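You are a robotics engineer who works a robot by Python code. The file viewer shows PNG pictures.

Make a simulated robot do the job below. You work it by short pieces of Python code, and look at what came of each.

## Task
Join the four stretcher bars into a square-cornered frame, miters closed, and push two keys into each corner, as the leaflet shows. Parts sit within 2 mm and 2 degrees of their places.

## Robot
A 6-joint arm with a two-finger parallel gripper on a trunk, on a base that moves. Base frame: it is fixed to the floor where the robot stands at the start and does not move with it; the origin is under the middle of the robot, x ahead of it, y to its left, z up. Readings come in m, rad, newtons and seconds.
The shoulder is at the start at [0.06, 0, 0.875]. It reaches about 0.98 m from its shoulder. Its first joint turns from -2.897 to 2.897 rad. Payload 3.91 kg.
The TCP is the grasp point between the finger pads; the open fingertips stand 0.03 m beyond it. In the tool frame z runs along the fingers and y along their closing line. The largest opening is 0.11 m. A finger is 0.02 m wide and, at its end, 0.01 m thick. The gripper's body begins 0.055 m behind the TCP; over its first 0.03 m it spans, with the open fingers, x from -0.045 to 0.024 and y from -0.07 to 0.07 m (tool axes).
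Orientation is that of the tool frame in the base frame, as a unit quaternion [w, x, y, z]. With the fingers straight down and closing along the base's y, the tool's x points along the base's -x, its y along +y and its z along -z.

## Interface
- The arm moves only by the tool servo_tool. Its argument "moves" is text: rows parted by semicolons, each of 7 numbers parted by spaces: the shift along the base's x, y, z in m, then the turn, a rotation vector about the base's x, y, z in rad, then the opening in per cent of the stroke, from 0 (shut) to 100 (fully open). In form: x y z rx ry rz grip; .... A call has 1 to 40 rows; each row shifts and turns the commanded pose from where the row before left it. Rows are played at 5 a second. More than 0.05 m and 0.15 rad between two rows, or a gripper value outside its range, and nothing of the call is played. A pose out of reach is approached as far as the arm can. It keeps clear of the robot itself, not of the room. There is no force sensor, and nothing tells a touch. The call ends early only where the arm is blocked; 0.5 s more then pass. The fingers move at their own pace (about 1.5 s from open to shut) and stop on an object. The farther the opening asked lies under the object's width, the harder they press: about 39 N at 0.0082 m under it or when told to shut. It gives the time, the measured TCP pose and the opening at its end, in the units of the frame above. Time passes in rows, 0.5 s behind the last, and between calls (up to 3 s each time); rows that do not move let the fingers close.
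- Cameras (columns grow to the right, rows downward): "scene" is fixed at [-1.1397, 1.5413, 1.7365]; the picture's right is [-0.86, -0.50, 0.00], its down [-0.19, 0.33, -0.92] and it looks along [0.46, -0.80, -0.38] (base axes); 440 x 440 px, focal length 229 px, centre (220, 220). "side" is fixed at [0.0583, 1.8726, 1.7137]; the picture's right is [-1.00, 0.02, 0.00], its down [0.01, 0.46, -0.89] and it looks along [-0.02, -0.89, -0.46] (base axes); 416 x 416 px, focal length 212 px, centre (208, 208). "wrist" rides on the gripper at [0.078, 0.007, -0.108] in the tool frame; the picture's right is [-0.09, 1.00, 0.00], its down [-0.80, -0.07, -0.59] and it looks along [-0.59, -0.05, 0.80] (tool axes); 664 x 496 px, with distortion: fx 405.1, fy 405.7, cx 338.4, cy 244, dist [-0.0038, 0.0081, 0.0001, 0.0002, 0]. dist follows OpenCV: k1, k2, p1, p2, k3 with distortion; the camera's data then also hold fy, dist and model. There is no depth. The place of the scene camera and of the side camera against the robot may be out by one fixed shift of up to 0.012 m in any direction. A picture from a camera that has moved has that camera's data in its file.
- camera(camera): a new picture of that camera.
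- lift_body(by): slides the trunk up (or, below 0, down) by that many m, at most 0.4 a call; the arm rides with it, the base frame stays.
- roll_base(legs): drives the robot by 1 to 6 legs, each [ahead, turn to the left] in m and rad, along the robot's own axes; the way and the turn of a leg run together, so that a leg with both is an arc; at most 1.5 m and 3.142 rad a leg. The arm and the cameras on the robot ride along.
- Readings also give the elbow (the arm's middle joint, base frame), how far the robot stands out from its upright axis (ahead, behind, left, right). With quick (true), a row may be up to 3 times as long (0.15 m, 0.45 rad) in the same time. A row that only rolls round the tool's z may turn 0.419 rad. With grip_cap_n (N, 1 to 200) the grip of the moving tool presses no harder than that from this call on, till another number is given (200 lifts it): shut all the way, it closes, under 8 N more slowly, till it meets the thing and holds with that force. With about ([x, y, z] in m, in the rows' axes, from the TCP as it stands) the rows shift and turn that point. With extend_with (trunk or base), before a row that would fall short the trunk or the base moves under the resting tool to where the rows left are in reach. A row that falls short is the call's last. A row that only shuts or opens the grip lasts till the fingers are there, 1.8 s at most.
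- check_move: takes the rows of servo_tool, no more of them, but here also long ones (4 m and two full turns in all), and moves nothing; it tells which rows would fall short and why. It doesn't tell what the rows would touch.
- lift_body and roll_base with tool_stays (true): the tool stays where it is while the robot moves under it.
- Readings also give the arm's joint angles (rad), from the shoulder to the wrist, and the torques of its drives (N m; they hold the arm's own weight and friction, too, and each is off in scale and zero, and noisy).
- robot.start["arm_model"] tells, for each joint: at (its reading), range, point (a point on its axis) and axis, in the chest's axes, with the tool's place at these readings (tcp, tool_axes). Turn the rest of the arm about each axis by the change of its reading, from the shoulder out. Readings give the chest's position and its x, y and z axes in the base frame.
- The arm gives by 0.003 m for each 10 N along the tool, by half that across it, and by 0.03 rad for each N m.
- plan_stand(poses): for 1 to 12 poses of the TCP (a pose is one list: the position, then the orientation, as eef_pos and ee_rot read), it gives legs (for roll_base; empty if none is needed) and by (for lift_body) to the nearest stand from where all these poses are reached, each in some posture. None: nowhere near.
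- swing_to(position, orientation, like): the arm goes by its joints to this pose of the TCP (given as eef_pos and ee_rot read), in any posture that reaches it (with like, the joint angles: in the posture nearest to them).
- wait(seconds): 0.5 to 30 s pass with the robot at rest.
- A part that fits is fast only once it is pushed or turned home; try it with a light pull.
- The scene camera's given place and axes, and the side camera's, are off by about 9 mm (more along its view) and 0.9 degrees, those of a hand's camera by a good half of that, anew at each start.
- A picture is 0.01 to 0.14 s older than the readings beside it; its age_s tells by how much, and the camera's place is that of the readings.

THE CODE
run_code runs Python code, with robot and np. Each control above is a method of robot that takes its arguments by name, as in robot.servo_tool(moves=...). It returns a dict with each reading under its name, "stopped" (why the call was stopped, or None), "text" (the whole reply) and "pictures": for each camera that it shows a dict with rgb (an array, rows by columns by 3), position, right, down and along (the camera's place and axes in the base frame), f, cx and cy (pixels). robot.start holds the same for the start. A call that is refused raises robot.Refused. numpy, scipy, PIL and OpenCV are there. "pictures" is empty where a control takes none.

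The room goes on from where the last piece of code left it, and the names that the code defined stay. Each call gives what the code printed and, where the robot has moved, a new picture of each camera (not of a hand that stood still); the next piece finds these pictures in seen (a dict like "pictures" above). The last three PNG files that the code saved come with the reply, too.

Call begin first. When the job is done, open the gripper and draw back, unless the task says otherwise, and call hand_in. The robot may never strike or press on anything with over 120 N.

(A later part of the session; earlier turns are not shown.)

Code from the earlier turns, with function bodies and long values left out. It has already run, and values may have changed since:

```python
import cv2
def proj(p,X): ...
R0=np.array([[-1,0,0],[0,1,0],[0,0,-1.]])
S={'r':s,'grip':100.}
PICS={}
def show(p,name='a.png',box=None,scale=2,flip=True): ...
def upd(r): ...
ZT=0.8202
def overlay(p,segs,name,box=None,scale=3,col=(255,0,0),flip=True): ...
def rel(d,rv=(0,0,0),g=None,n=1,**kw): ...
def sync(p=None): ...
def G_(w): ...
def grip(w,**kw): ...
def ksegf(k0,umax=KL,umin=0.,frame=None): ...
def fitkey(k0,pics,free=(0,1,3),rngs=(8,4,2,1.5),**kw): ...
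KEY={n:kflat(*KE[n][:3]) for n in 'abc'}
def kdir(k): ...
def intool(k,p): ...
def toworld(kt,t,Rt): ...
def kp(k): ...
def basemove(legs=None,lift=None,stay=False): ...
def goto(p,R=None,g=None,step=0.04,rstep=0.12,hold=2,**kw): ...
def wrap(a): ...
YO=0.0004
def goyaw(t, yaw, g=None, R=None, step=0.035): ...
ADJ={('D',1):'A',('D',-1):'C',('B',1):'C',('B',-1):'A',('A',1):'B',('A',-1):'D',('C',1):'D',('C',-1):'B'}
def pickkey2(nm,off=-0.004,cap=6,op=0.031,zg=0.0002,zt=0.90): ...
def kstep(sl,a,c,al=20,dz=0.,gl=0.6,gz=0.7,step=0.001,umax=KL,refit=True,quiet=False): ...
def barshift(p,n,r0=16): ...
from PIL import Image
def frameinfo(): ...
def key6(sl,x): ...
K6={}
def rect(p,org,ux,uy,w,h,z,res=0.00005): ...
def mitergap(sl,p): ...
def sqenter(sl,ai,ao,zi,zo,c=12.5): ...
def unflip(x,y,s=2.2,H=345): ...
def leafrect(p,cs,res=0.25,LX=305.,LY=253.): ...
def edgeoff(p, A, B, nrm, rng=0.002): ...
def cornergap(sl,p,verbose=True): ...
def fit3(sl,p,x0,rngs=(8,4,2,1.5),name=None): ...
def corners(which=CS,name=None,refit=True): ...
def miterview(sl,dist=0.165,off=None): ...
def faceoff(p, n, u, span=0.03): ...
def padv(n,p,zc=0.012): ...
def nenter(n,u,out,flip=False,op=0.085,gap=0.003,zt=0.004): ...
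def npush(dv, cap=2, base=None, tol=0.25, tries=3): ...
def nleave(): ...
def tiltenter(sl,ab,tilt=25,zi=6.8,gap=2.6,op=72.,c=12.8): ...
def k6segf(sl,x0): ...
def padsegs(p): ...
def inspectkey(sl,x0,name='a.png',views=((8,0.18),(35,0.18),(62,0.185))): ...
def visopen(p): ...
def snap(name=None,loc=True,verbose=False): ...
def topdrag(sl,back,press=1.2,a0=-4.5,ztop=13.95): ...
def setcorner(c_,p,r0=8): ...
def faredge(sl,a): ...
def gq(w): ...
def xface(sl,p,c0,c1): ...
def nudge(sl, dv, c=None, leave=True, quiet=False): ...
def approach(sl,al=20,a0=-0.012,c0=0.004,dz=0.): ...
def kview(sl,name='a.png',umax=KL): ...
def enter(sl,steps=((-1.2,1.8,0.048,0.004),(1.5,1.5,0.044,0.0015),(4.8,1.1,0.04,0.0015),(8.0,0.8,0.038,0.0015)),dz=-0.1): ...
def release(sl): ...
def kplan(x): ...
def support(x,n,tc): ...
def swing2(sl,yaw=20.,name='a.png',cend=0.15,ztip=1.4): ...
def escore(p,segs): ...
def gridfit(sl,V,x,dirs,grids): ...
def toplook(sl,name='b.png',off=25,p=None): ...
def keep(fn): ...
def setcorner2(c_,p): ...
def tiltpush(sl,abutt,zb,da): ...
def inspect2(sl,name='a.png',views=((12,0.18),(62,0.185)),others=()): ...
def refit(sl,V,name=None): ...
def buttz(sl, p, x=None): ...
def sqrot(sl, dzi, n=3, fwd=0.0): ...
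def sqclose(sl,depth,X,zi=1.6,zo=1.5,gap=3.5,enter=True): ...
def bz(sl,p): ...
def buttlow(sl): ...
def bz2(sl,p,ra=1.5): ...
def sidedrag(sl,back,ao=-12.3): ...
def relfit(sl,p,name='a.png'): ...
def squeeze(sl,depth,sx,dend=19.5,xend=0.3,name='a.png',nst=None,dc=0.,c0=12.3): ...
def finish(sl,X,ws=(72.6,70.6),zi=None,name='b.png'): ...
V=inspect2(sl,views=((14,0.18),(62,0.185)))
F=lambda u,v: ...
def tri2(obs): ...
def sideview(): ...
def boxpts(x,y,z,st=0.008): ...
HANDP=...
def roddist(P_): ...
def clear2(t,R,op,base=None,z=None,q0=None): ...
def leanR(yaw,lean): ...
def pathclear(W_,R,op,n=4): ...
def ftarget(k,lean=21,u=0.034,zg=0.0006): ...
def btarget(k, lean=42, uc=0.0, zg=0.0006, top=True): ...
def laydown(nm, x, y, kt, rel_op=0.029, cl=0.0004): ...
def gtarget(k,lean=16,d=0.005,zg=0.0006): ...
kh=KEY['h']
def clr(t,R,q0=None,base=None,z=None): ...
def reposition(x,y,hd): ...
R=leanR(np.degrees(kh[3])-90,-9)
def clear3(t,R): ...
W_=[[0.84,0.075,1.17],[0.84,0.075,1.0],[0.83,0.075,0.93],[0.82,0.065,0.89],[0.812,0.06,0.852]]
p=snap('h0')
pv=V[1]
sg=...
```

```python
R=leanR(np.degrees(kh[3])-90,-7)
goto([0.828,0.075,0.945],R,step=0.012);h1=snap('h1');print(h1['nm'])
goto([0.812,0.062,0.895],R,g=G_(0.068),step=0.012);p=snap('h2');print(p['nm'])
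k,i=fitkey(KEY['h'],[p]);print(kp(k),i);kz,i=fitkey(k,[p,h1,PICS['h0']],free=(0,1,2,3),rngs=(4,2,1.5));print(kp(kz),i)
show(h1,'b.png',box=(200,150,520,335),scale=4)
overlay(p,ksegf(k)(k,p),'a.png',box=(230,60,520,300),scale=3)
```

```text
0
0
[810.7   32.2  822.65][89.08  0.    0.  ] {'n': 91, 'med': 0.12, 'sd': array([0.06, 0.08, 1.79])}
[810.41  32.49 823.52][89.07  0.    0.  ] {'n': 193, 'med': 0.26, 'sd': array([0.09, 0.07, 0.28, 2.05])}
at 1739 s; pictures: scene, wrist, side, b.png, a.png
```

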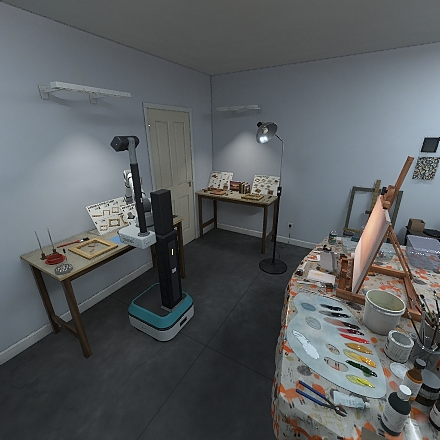

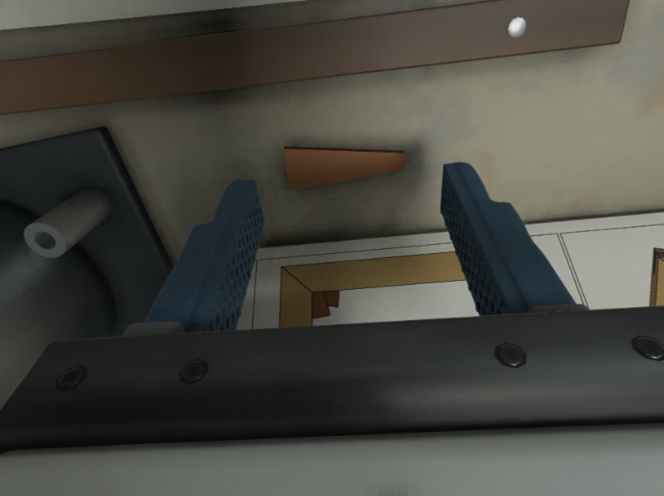

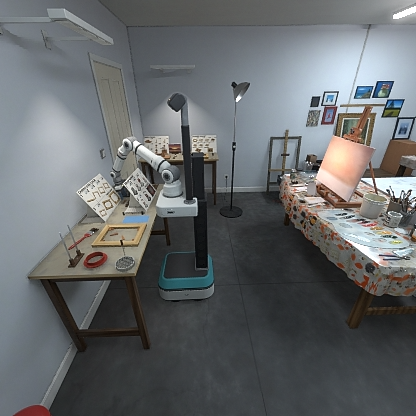

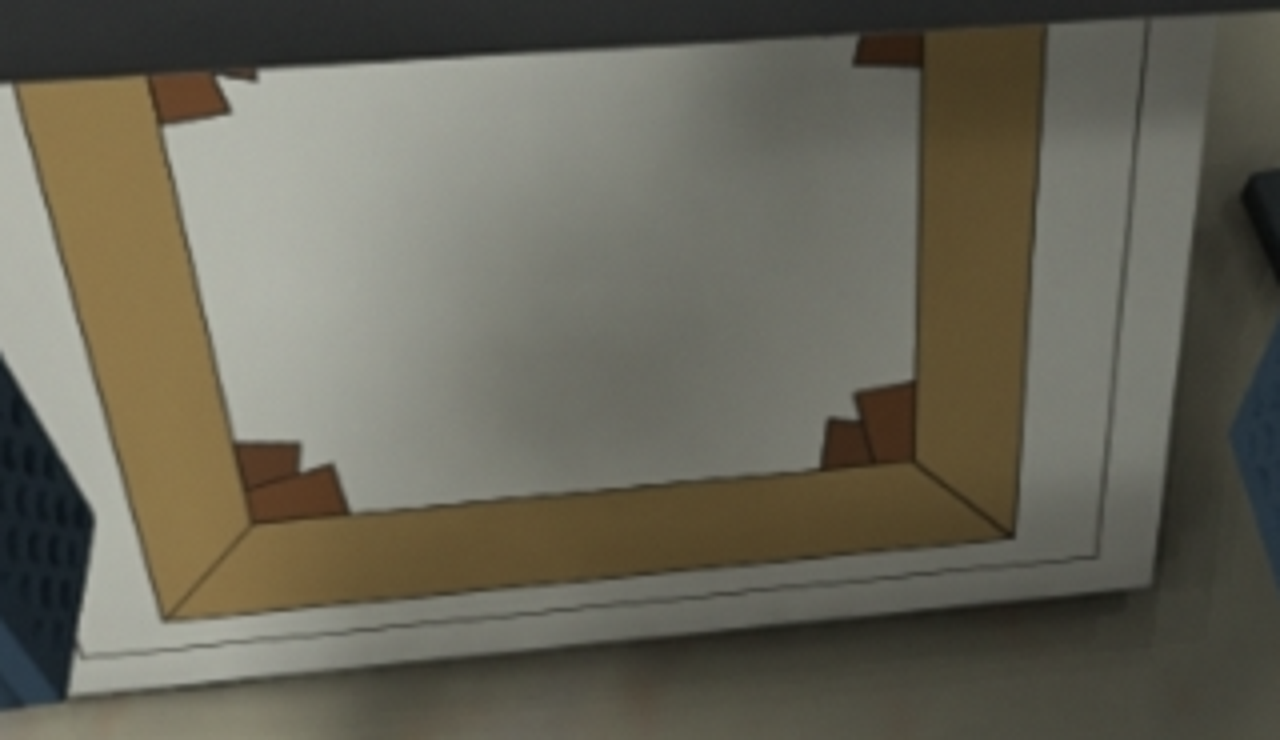

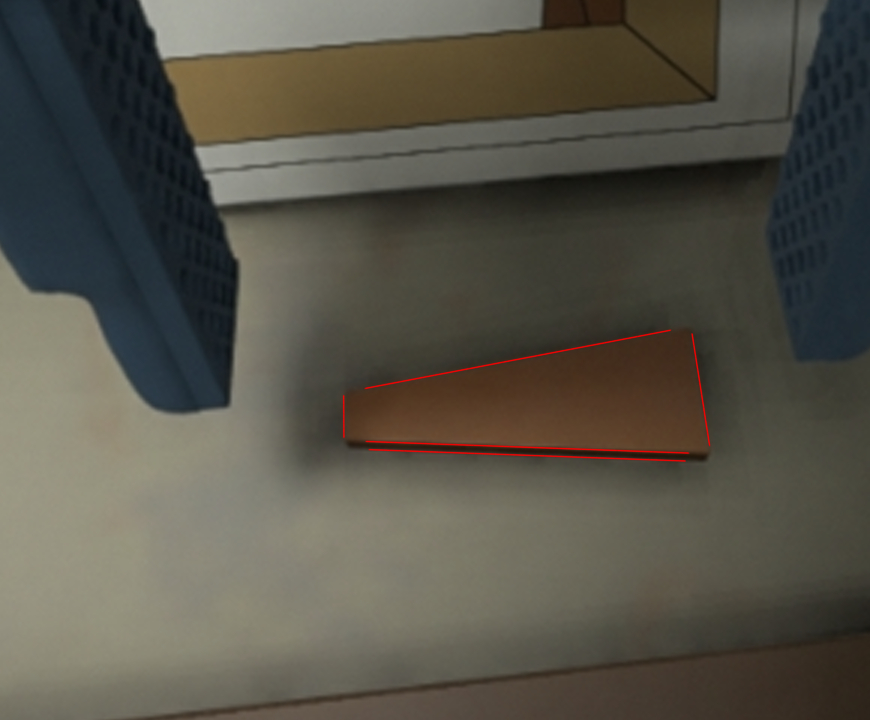

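```python
def htarget(k,lean=-7,zg=0.0006):
    yaw=np.degrees(k[3])-90;R=leanR(yaw,lean);l=np.radians(abs(lean));fw=np.array([np.cos(np.radians(yaw)),np.sin(np.radians(yaw)),0])
    c_=np.r_[k[:2],k[2]-0.00245+0.010*np.sin(l)+zg]+kdir(k)*0.028-fw*0.002
    return c_-R[:,2]*0.03-R[:,1]*YO,R
t,R=htarget(k);bb=S['cp']-p['t'];print(clear3(t,R))
goto(t+bb+[0,0,0.006],R,step=0.008);p=snap();print(p['nm'],(p['t']-t)*1e3)
k,i=fitkey(k,[p],free=(0,1,2,3),rngs=(3,1.5));print(kp(k),i);t,R=htarget(k);print((p['t']-t)*1e3)
assert np.abs(p['t']-t)[:2].max()<0.003
rel((t-p['t'])*[0.7,0.7,0.95],n=3);rel((0,0,0));p=snap()
k,i=fitkey(k,[p],free=(0,1,2,3),rngs=(3,1.5));t,R=htarget(k);print((p['t']-t)*1e3);kth=intool(k,p);print(kp(kth))
grip(0,grip_cap_n=6);p=snap();print(p['open'])
rel((0,0,0.012),n=3);rel((0,0,0),n=2);p=snap();print(p['open'])
kt,i=fitkey(kth,[p],free=(0,1,2,3),rngs=(4,2,1.5),frame='tool');print('held',kp(kt),i,kp(toworld(kt,p['t'],p['Rt'])))
overlay(p,ksegf(kt,frame='tool')(kt,p),'a.png',box=(230,100,470,340),scale=3)
```

```text
canvas 23 washer 4 fore 54 e 0.0000 q5 0.69
0 [ 0.2937 -0.2298  5.1561]
[811.18  31.86 821.59][88.88  0.    0.  ] {'n': 109, 'med': 0.13, 'sd': array([0.1 , 0.05, 0.23, 1.46])}
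[-0.288   0.1143  6.2146]
[0.369  0.142  0.6446]
[  1.56 -27.71 -29.86][89.79  0.09 -7.07]
0.05561678692076946
0.05550174460149128
held [  1.79 -27.72 -29.84][89.91  0.09 -7.07] {'n': 113, 'med': 0.15, 'sd': array([0.14, 0.06, 0.24, 1.61])} [810.02  32.19 833.78][88.95  0.    0.04]
at 1745 s; pictures: scene, wrist, side, a.png
```

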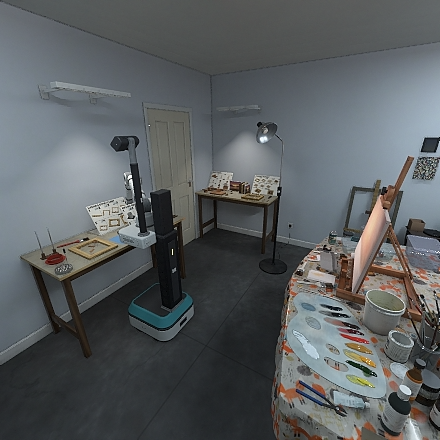

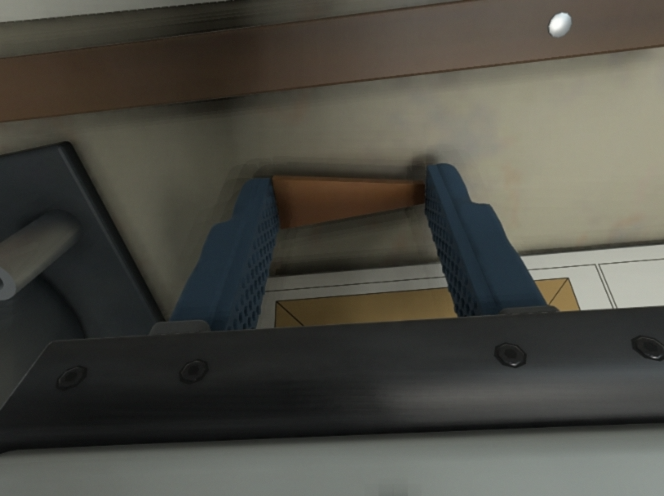

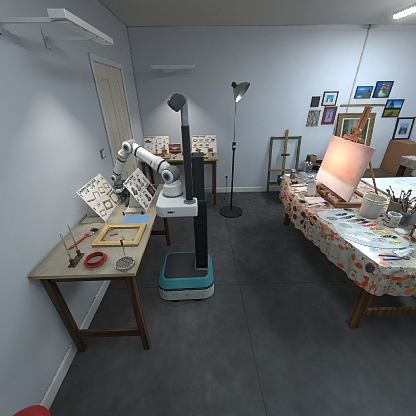

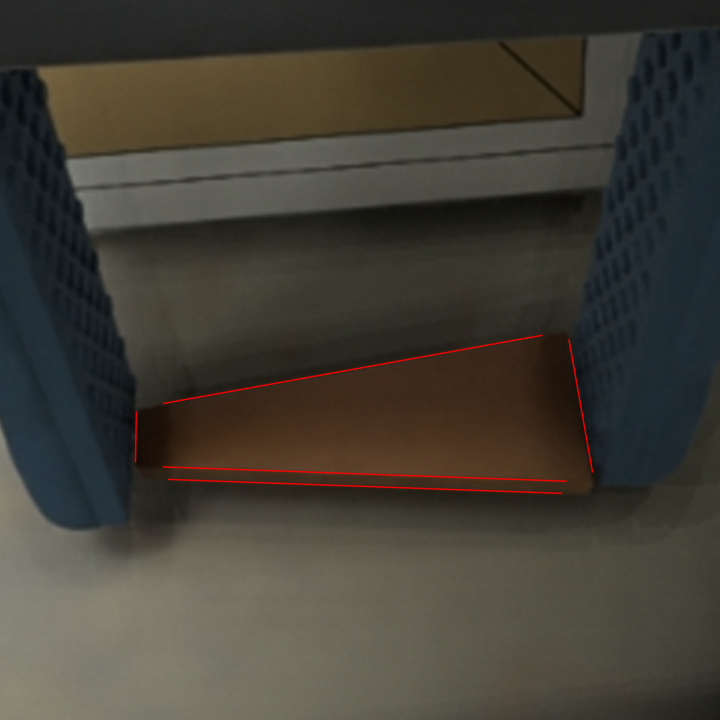

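```python
goto([0.825,0.07,0.93],step=0.012,hold=0);goto([0.84,0.075,1.0],step=0.015,hold=0);goto([0.84,0.09,1.17],step=0.02,hold=0)
goto([0.76,0.50,1.15],step=0.03,hold=0);goto([0.66,0.60,0.95],step=0.025);p=snap();print(p['open'],p['q'])
print(clr(np.array([0.588,0.613,0.853]),p['Rt']))
goto([0.62,0.61,0.90],step=0.015)
laydown('h',0.586,0.585,kt,rel_op=0.064)
```

```text
0.05547038408548969 [-0.597, 0.649, 0.0, 2.046, 0.138, 0.552, 0.515]
{'q': array([-0.72,  0.83,  0.  ,  2.15,  0.32,  0.27,  0.45]), 'e': np.float64(0.0), 'upper': np.float64(0.386), 'fore': np.float64(0.35), 'hand': np.float64(0.354)}
  key [585.96 585.35 830.62][89.05  0.02  0.01] 0 0.055105012424162304
  key [586.99 586.01 824.28][89.02  0.03  0.05] 0 0.05547176512924072
  key [586.12 585.53 822.75][89.01  0.02  0.  ] 0 0.05555959020855456
placed h [585.9  585.67 822.65][89.04  0.    0.  ] 101 0.11
at 1765 s; pictures: scene, wrist, side
```

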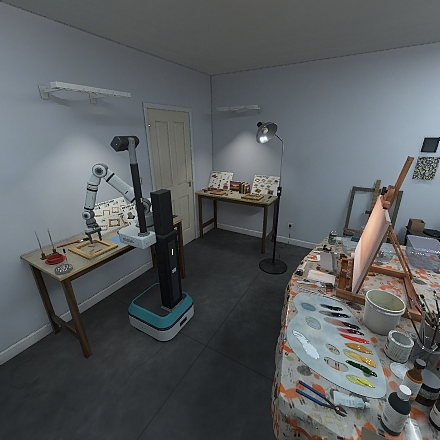

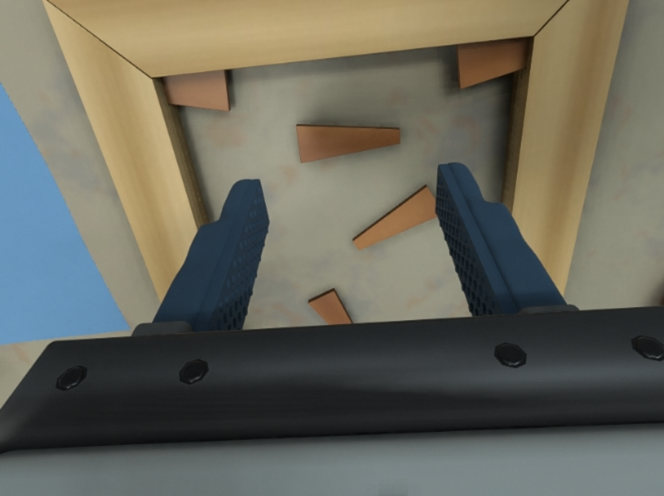

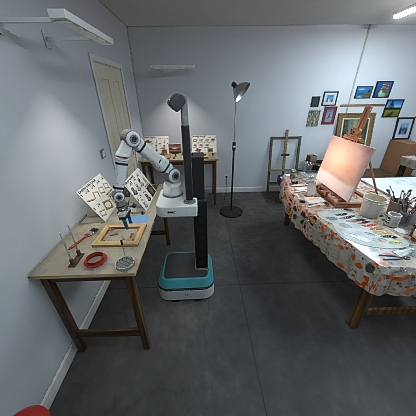

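```python
goto([0.68,0.45,1.10],R0,step=0.03,hold=0);goto([0.68,0.35,1.30],R0,step=0.03)
b=S['r']['robot x, y, heading'];upd(robot.roll_base(legs=[[0.170-b[0],0.0]]));b=S['r']['robot x, y, heading'];print(b)
upd(robot.roll_base(legs=[[0.0,float(np.pi/2-b[2])]]));b=S['r']['robot x, y, heading'];print(b)
upd(robot.roll_base(legs=[[0.55-b[1],0.0]]));p=basemove(lift=-0.147);print(S['r']['robot x, y, heading'],S['r']['chest position'],p['t'])
goyaw([0.50,0.92,1.16],np.radians(60));goyaw([0.64,0.62,1.05],np.radians(60));p=sync();print(p['nm'],p['q'])
# leaflet: rectify on the plane of the sheet via the frame's outline
def rectleaf(p_,pts,name):
    pts=np.array(pts,np.float32);dst=np.array([[0,0],[304.6,0],[304.6,253.8],[0,253.8]],np.float32)
    return pts,dst
h0=PICS['h0'];src=np.array([[279.5,161.5],[458,141.5],[497,277],[274,295.5]],np.float32);sc=4
dst=(np.array([[0,0],[304.6,0],[304.6,253.8],[0,253.8]],np.float32)+10)*sc
Hh=cv2.getPerspectiveTransform(src,dst);im=cv2.warpPerspective(h0['rgb'],Hh,(int(325*sc),int(274*sc)),flags=cv2.INTER_CUBIC);Image.fromarray(im).save('a.png')
```

```text
[0.1684, 0.3259, 0.022]
[0.1817, 0.3259, 1.542]
[0.1866, 0.5523, 1.53] [0.185, 0.5507, 1.0277] [0.1894 0.9868 1.1523]
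218 [1.51, 0.199, 0.0, 1.911, -0.002, 1.033, -1.019]
at 1786 s; pictures: scene, wrist, side, a.png
```

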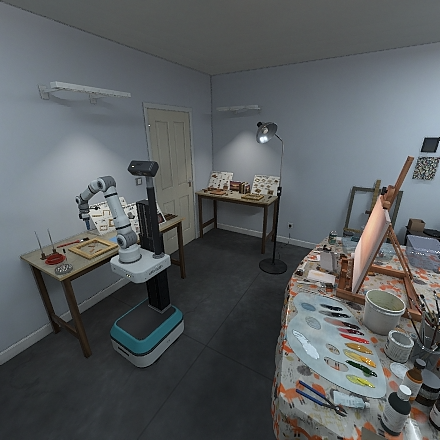

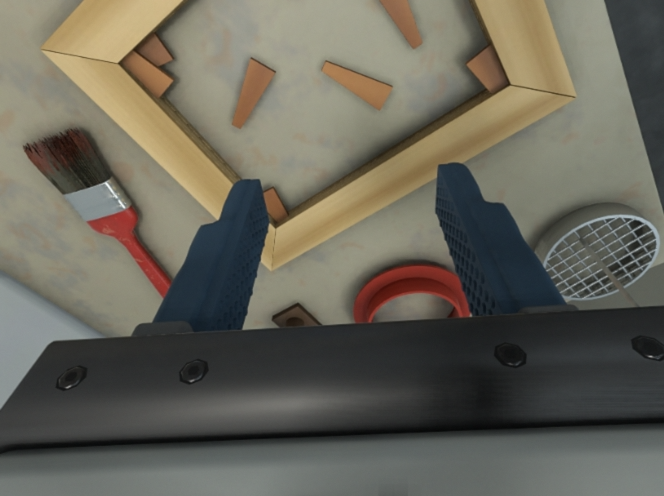

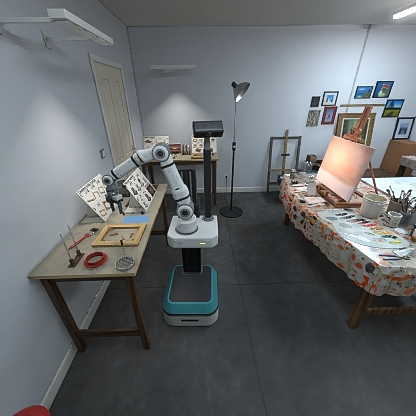

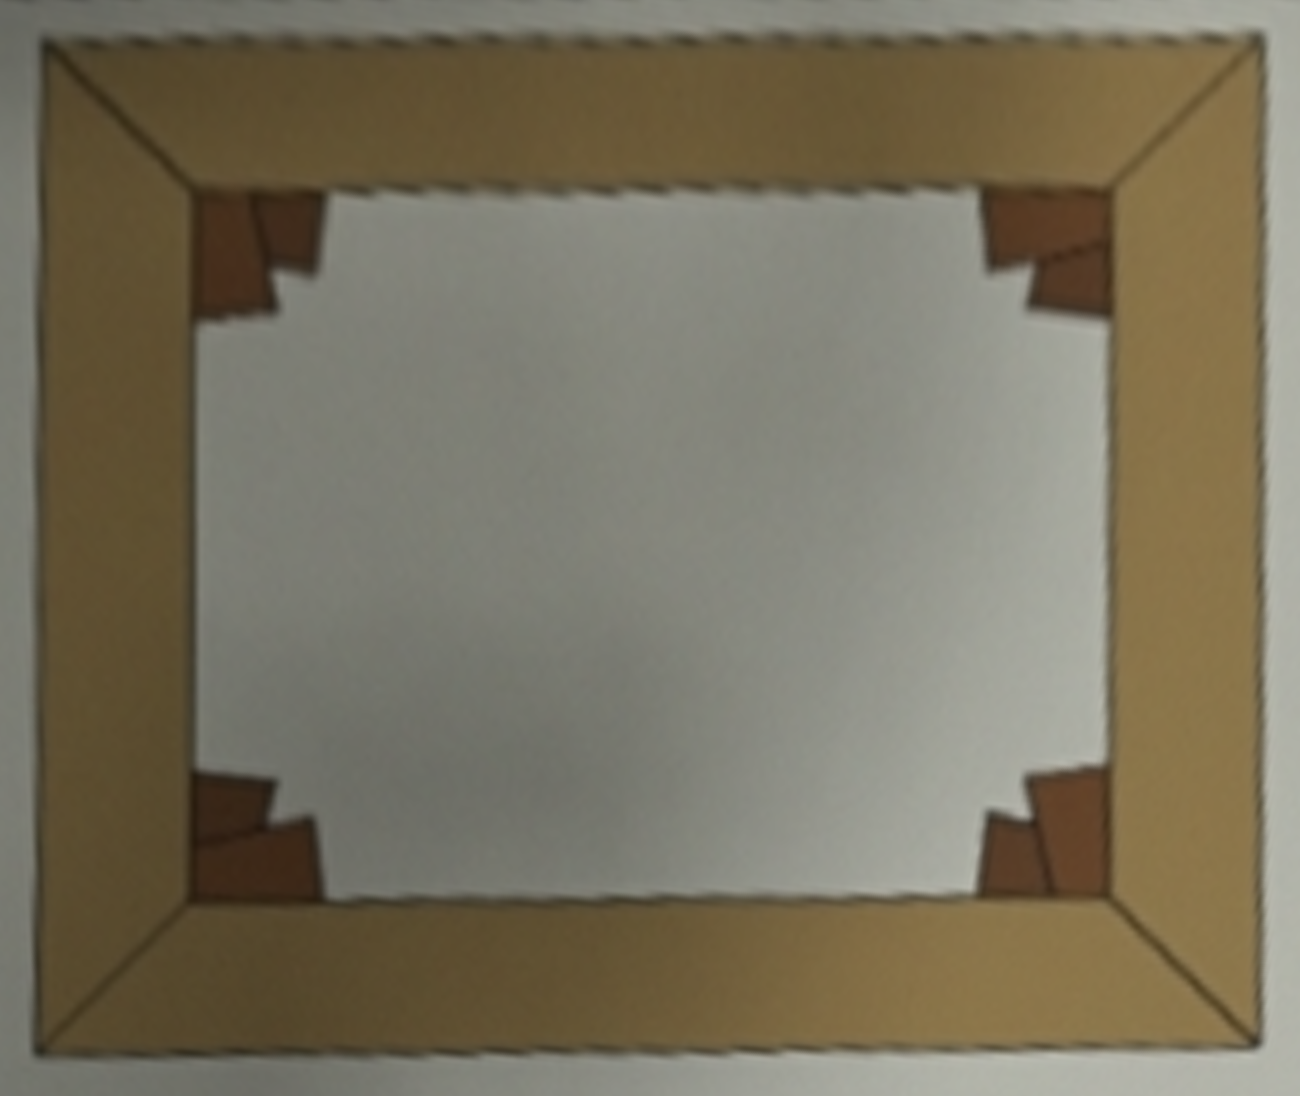

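```python
G4=keep(lambda:corners([('B',-1),('B',1),('D',-1),('D',1)],'a.png'));frameinfo()
```

```text
('B', -1) X in/out -0.02 -0.12  Y in/out 0.13 -0.09 line [0.01 0.08 0.08] gap [0.93 0.72 0.9 ] => B out by 0.53, A out by 0.68
('B', 1) X in/out 0.23 -0.03  Y in/out 0.02 -0.15 line [0.46 0.44 0.4 ] gap [0.37 0.3  0.37] => B out by -0.37, C out by 0.86
('D', -1) X in/out 0.06 0.04  Y in/out -0.02 0.06 line [-0.25 -0.18 -0.24] gap [0.63 0.64 0.58] => D out by 0.75, C out by 0.12
('D', 1) X in/out 0.03 -0.19  Y in/out 0.01 -0.07 line [0.39 0.41 0.3 ] gap [0.74 0.59 0.49] => D out by -0.09, A out by 0.95
inner lengths {'A': np.float64(177.63), 'B': np.float64(229.57), 'C': np.float64(177.55), 'D': np.float64(229.09)} angle errors {'DC': np.float64(-0.11), 'DA': np.float64(-0.26), 'BC': np.float64(-0.13), 'BA': np.float64(-0.28)}
{'A': (array([543.06, 612.06]), np.float64(89.76)), 'B': (array([658.21, 699.82]), np.float64(-0.53)), 'C': (array([772.38, 610.  ]), np.float64(269.61)), 'D': (array([657.23, 522.24]), np.float64(179.49))}
at 1803 s; pictures: scene, wrist, side, a.png
```

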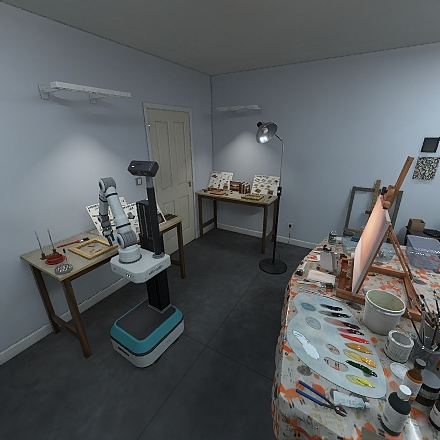

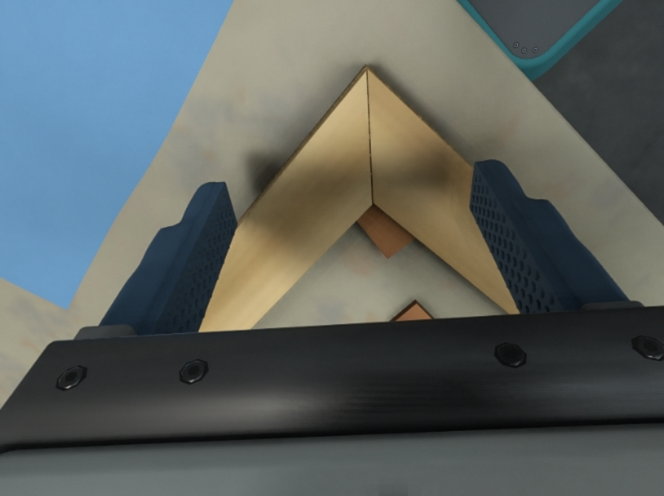

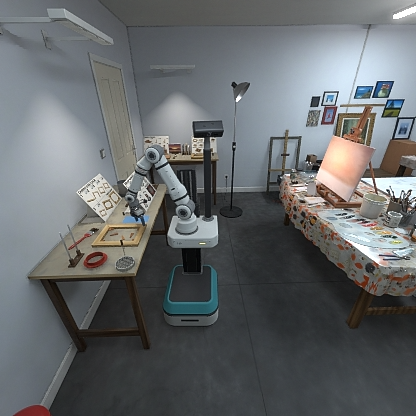

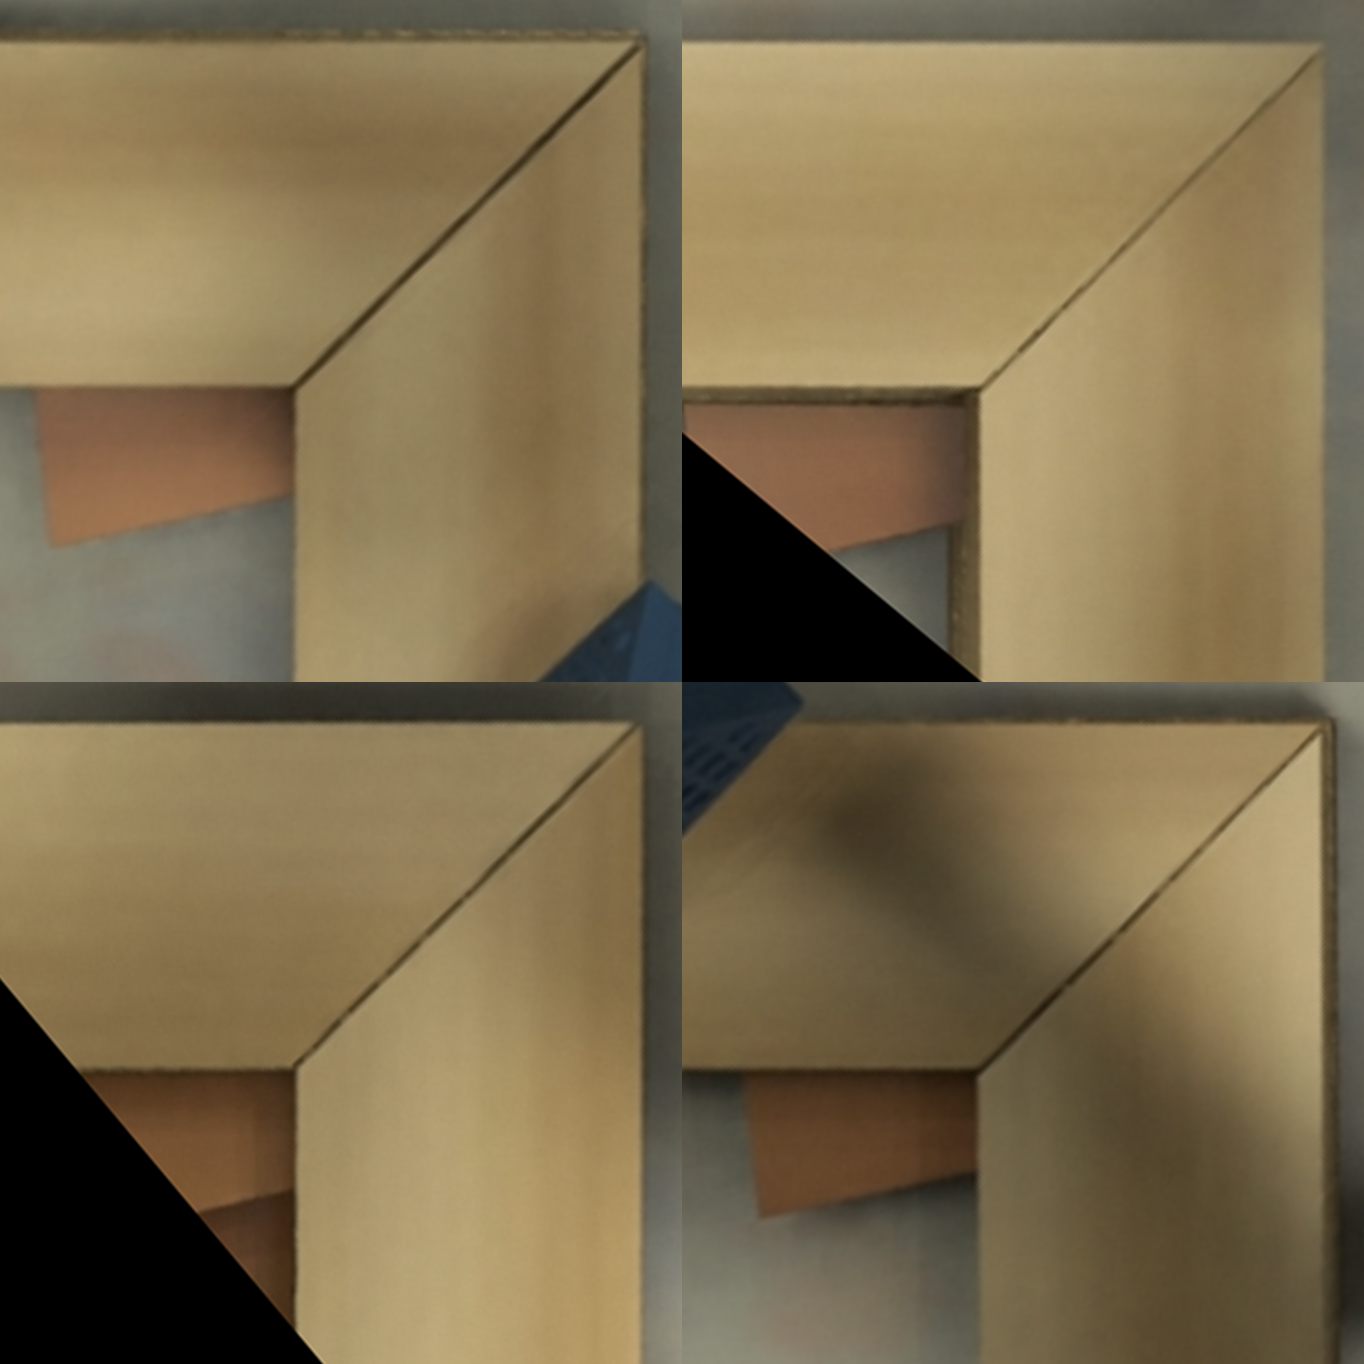

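```python
goto([S['cp'][0],S['cp'][1],0.91],step=0.012,hold=0);sync()
p=pickkey2('h',zg=0.0004)
sl=('A',-1)
p=approach(sl,al=22,a0=-0.012,c0=0.004,dz=1.2)
kstep(sl,-8,2.8,dz=0.3)
grip(0,grip_cap_n=2)
kstep(sl,-4.8,2.0,dz=0.0)
for i in range(4):
    v,sx,sy=kstep(sl,-3.8,1.9,dz=-0.1,gz=0.6)
    if abs(v[3]+0.1)<0.3: break
kview(sl)
```

```text
pre [  4.53   0.25 -27.65][-0.29 -0.06  0.1 ] free [  4.54   0.25 -27.65][-0.29 -0.28  0.1 ] z 0.09 74 0.18
held [  5.06   0.36 -27.68][-0.85 -0.36  0.1 ] 72 0.06 0.0205
tip a -12.7 c 4.5 ang 22.2 dz 0.35 | butt a -67.1 c 19.5 dz 0.59 | X 0.39 Y 0.04 pitch -0.25 17 q7 2.627
tip a -7.9 c 2.9 ang 22.1 dz 0.36 | butt a -62.3 c 17.8 dz 0.56 | X 0.36 Y -0.03 | pitch -0.12 yaw -0.51 x 5.11
tip a -4.5 c 2.2 ang 22.1 dz 0.37 | butt a -58.9 c 17.1 dz 0.66 | X 0.42 Y 0.02 | pitch -0.31 yaw -0.53 x 5.12
tip a -3.9 c 3.0 ang 22.0 dz 0.18 | butt a -58.3 c 17.8 dz 0.52 | X 0.43 Y -0.00 | pitch -0.30 yaw -0.55 x 5.11
at 1826 s; pictures: scene, wrist, side, a.png
```

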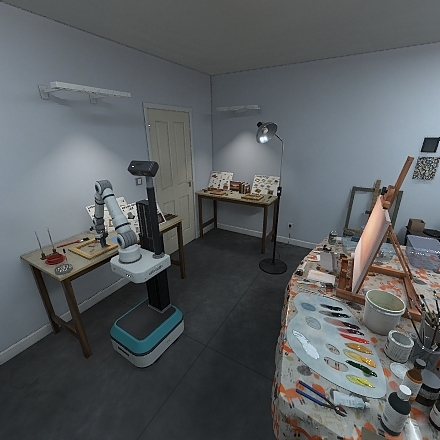

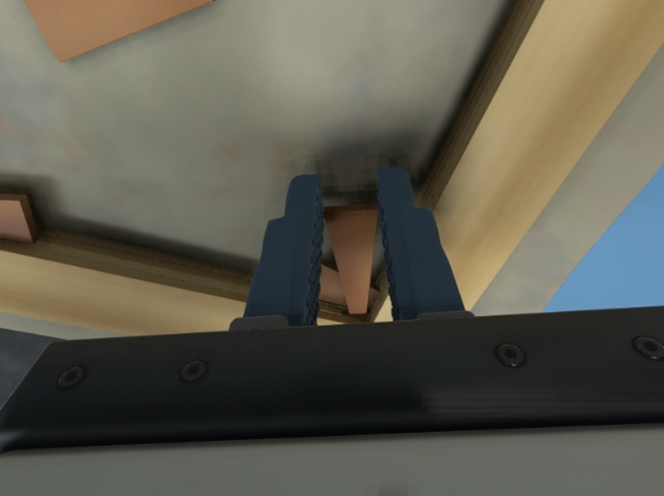

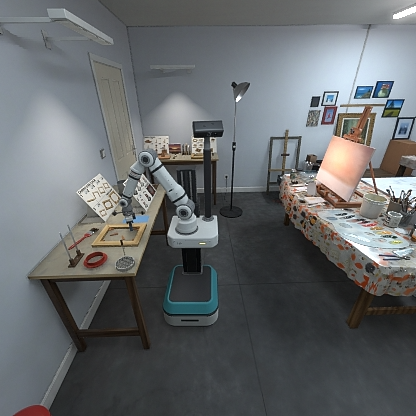

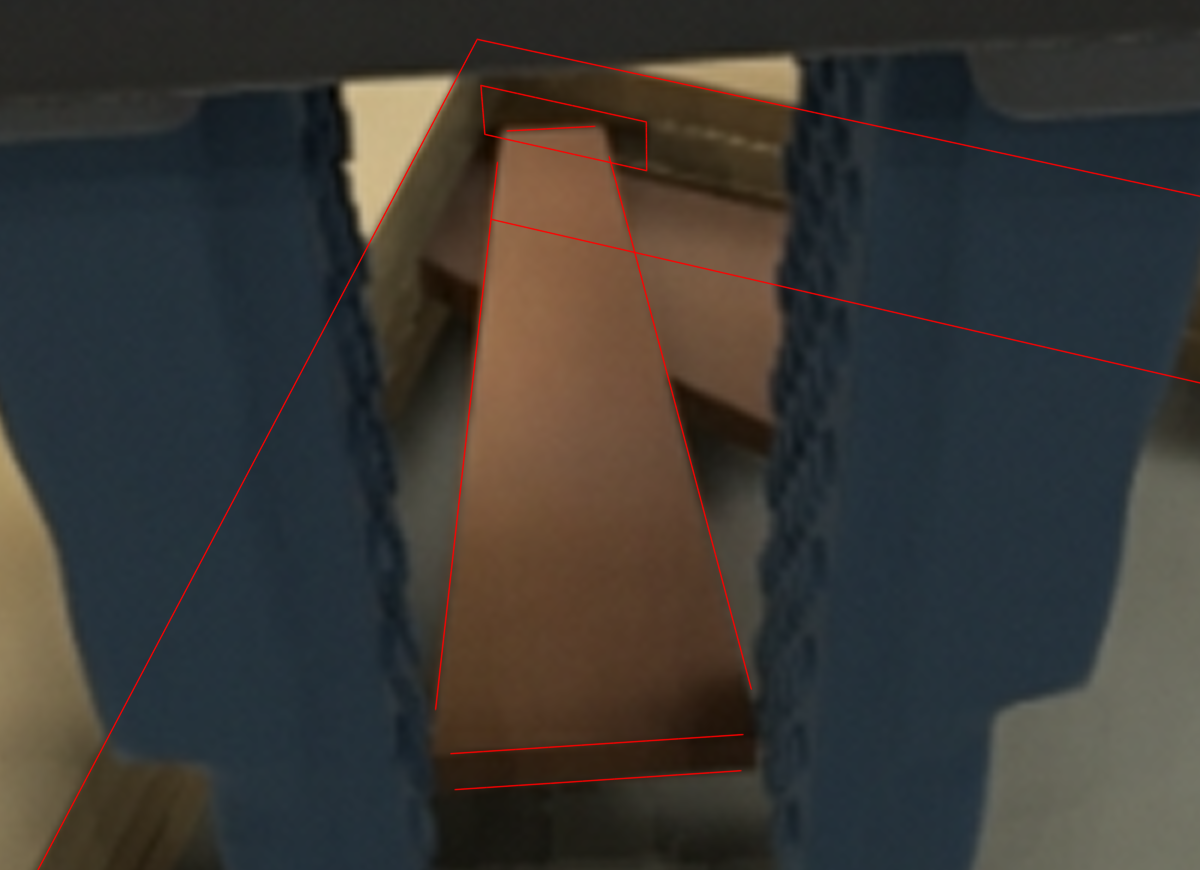

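```python
ok=enter(sl,steps=((-1.8,1.7,0.048,0.004),(1.5,1.4,0.044,0.0015),(4.8,1.0,0.04,0.0015),(7.8,0.6,0.038,0.0015)),dz=-0.15)
kview(sl,'b.png',umax=0.038)
if ok:
    p,sx=release(sl);K6[sl][3]=0.05;print(K6[sl],sx,barshift(p,ADJ[sl],r0=8));relfit(sl,p)
```

```text
tip a -1.7 c 1.6 ang 22.0 dz -0.24 | butt a -56.1 c 16.4 dz 0.08 | X 0.36 Y -0.10 | pitch -0.30 yaw -0.56 x 5.09
tip a 1.8 c 0.7 ang 22.1 dz -0.46 | butt a -52.6 c 15.6 dz -0.17 | X 0.42 Y -0.02 | pitch -0.30 yaw -0.51 x 5.10
tip a 4.5 c 2.1 ang 22.1 dz -0.17 | butt a -49.9 c 16.9 dz 0.16 | X 0.49 Y -0.05 | pitch -0.30 yaw -0.53 x 5.08
tip a 7.9 c 1.4 ang 22.0 dz -0.42 | butt a -46.5 c 16.3 dz -0.04 | X 0.91 Y -0.05 | pitch -0.30 yaw -0.56 x 5.10
[ 0.0079  0.0014  0.3848  0.05   -0.0006  0.    ] 0.9143388100450517 -0.017469247309151448
  released: a 7.56 c 1.68 ang 21.83 droop 2.9 123 0.13
at 1832 s; pictures: scene, wrist, side, b.png, a.png
```

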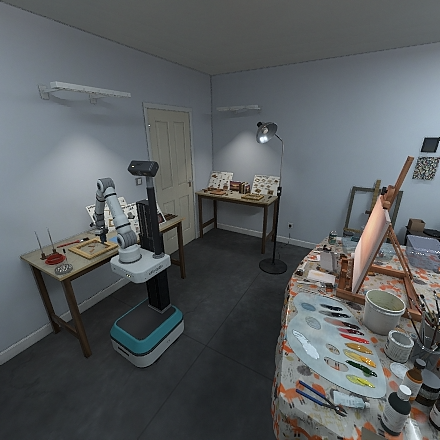

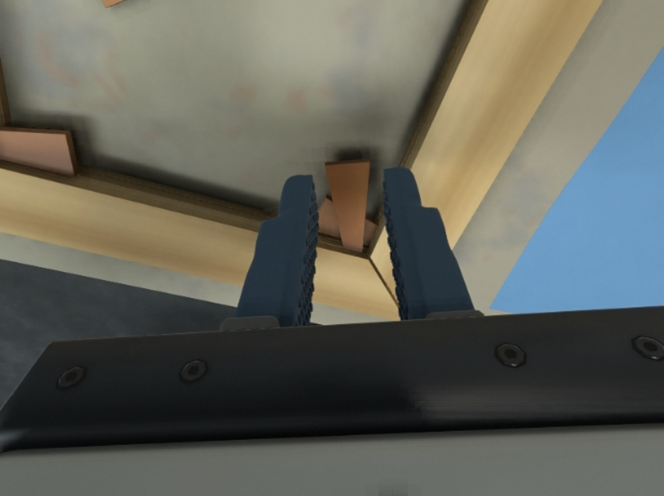

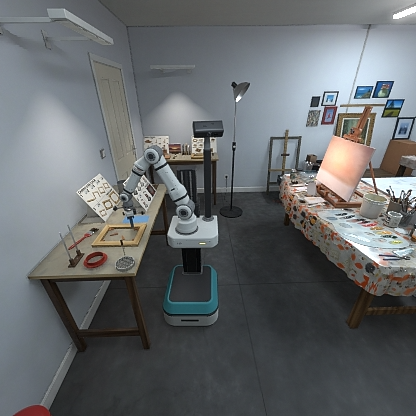

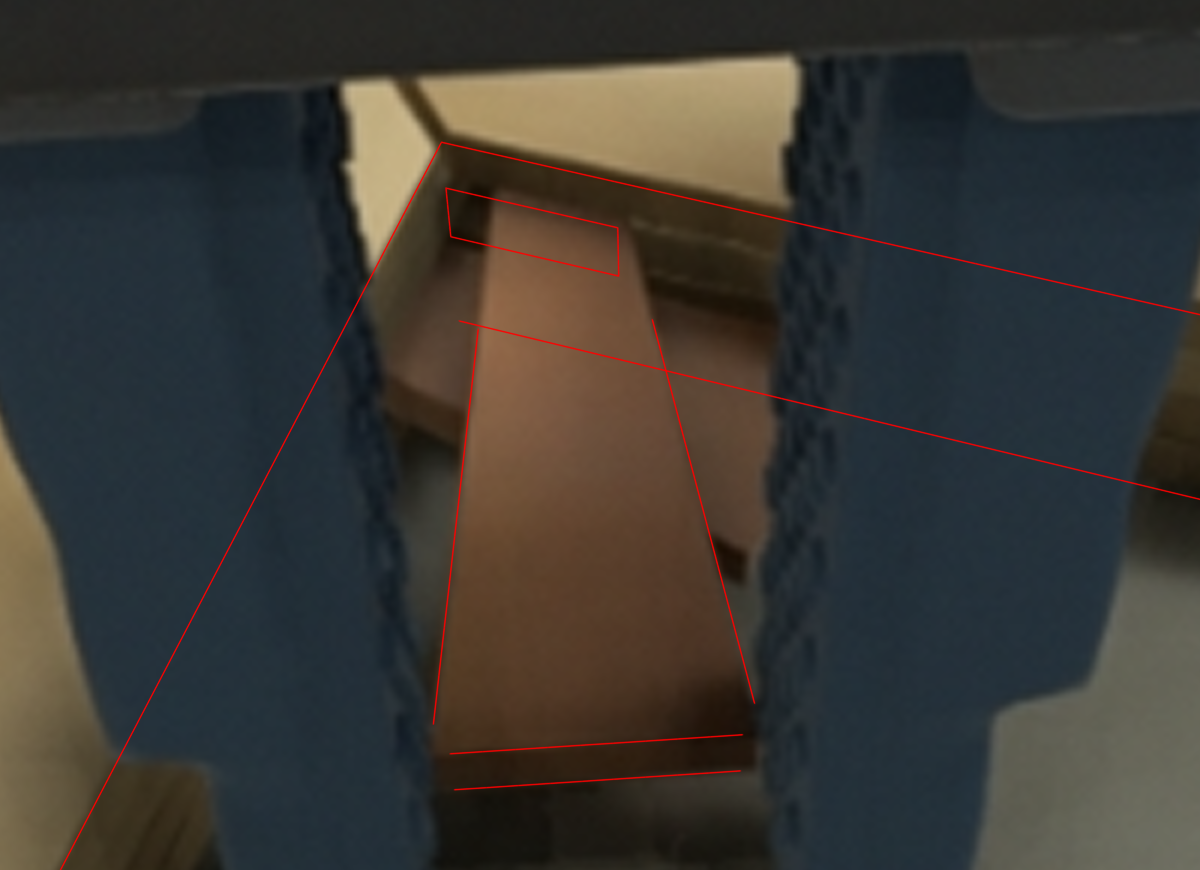

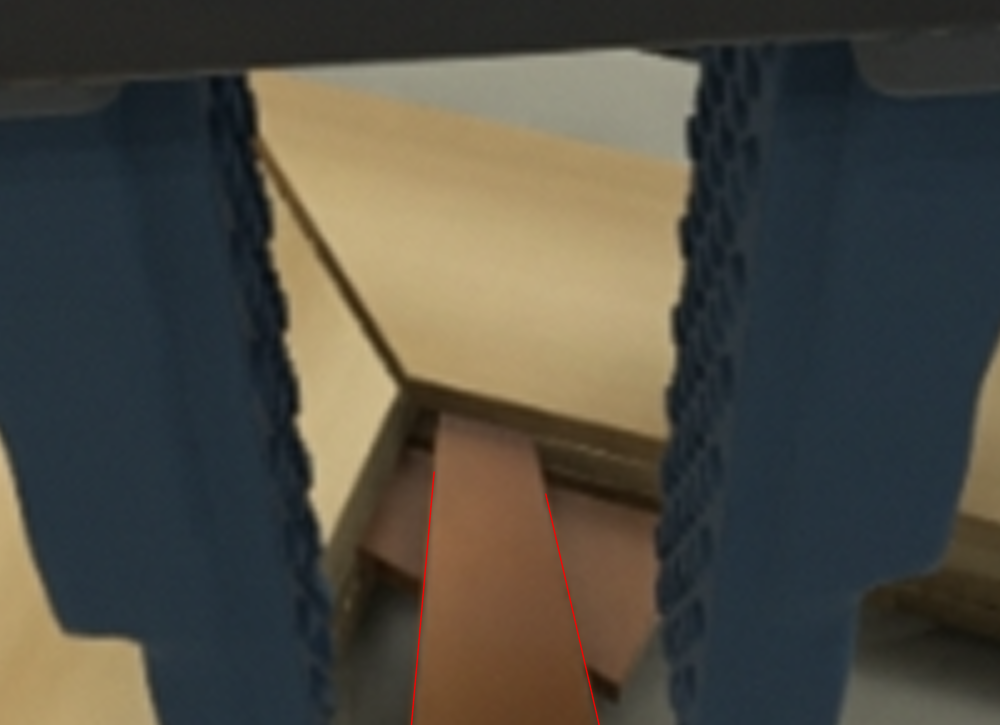

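```python
swing2(sl,ztip=3.0)
p,sx,sy=toplook(sl)
```

```text
swung: travel 18.7 op 67.6/67.4 ztip 2.5 X 0.85->0.81 Y 0.01->-0.30 1
  ('A', -1) depth 3.93 (a 4.87) c 0.36 ang 6.93 | near butt a -51.53 c 0.52 | X 0.94 Y -0.26 89 0.52 10
at 1849 s; pictures: scene, wrist, side, a.png, b.png
```

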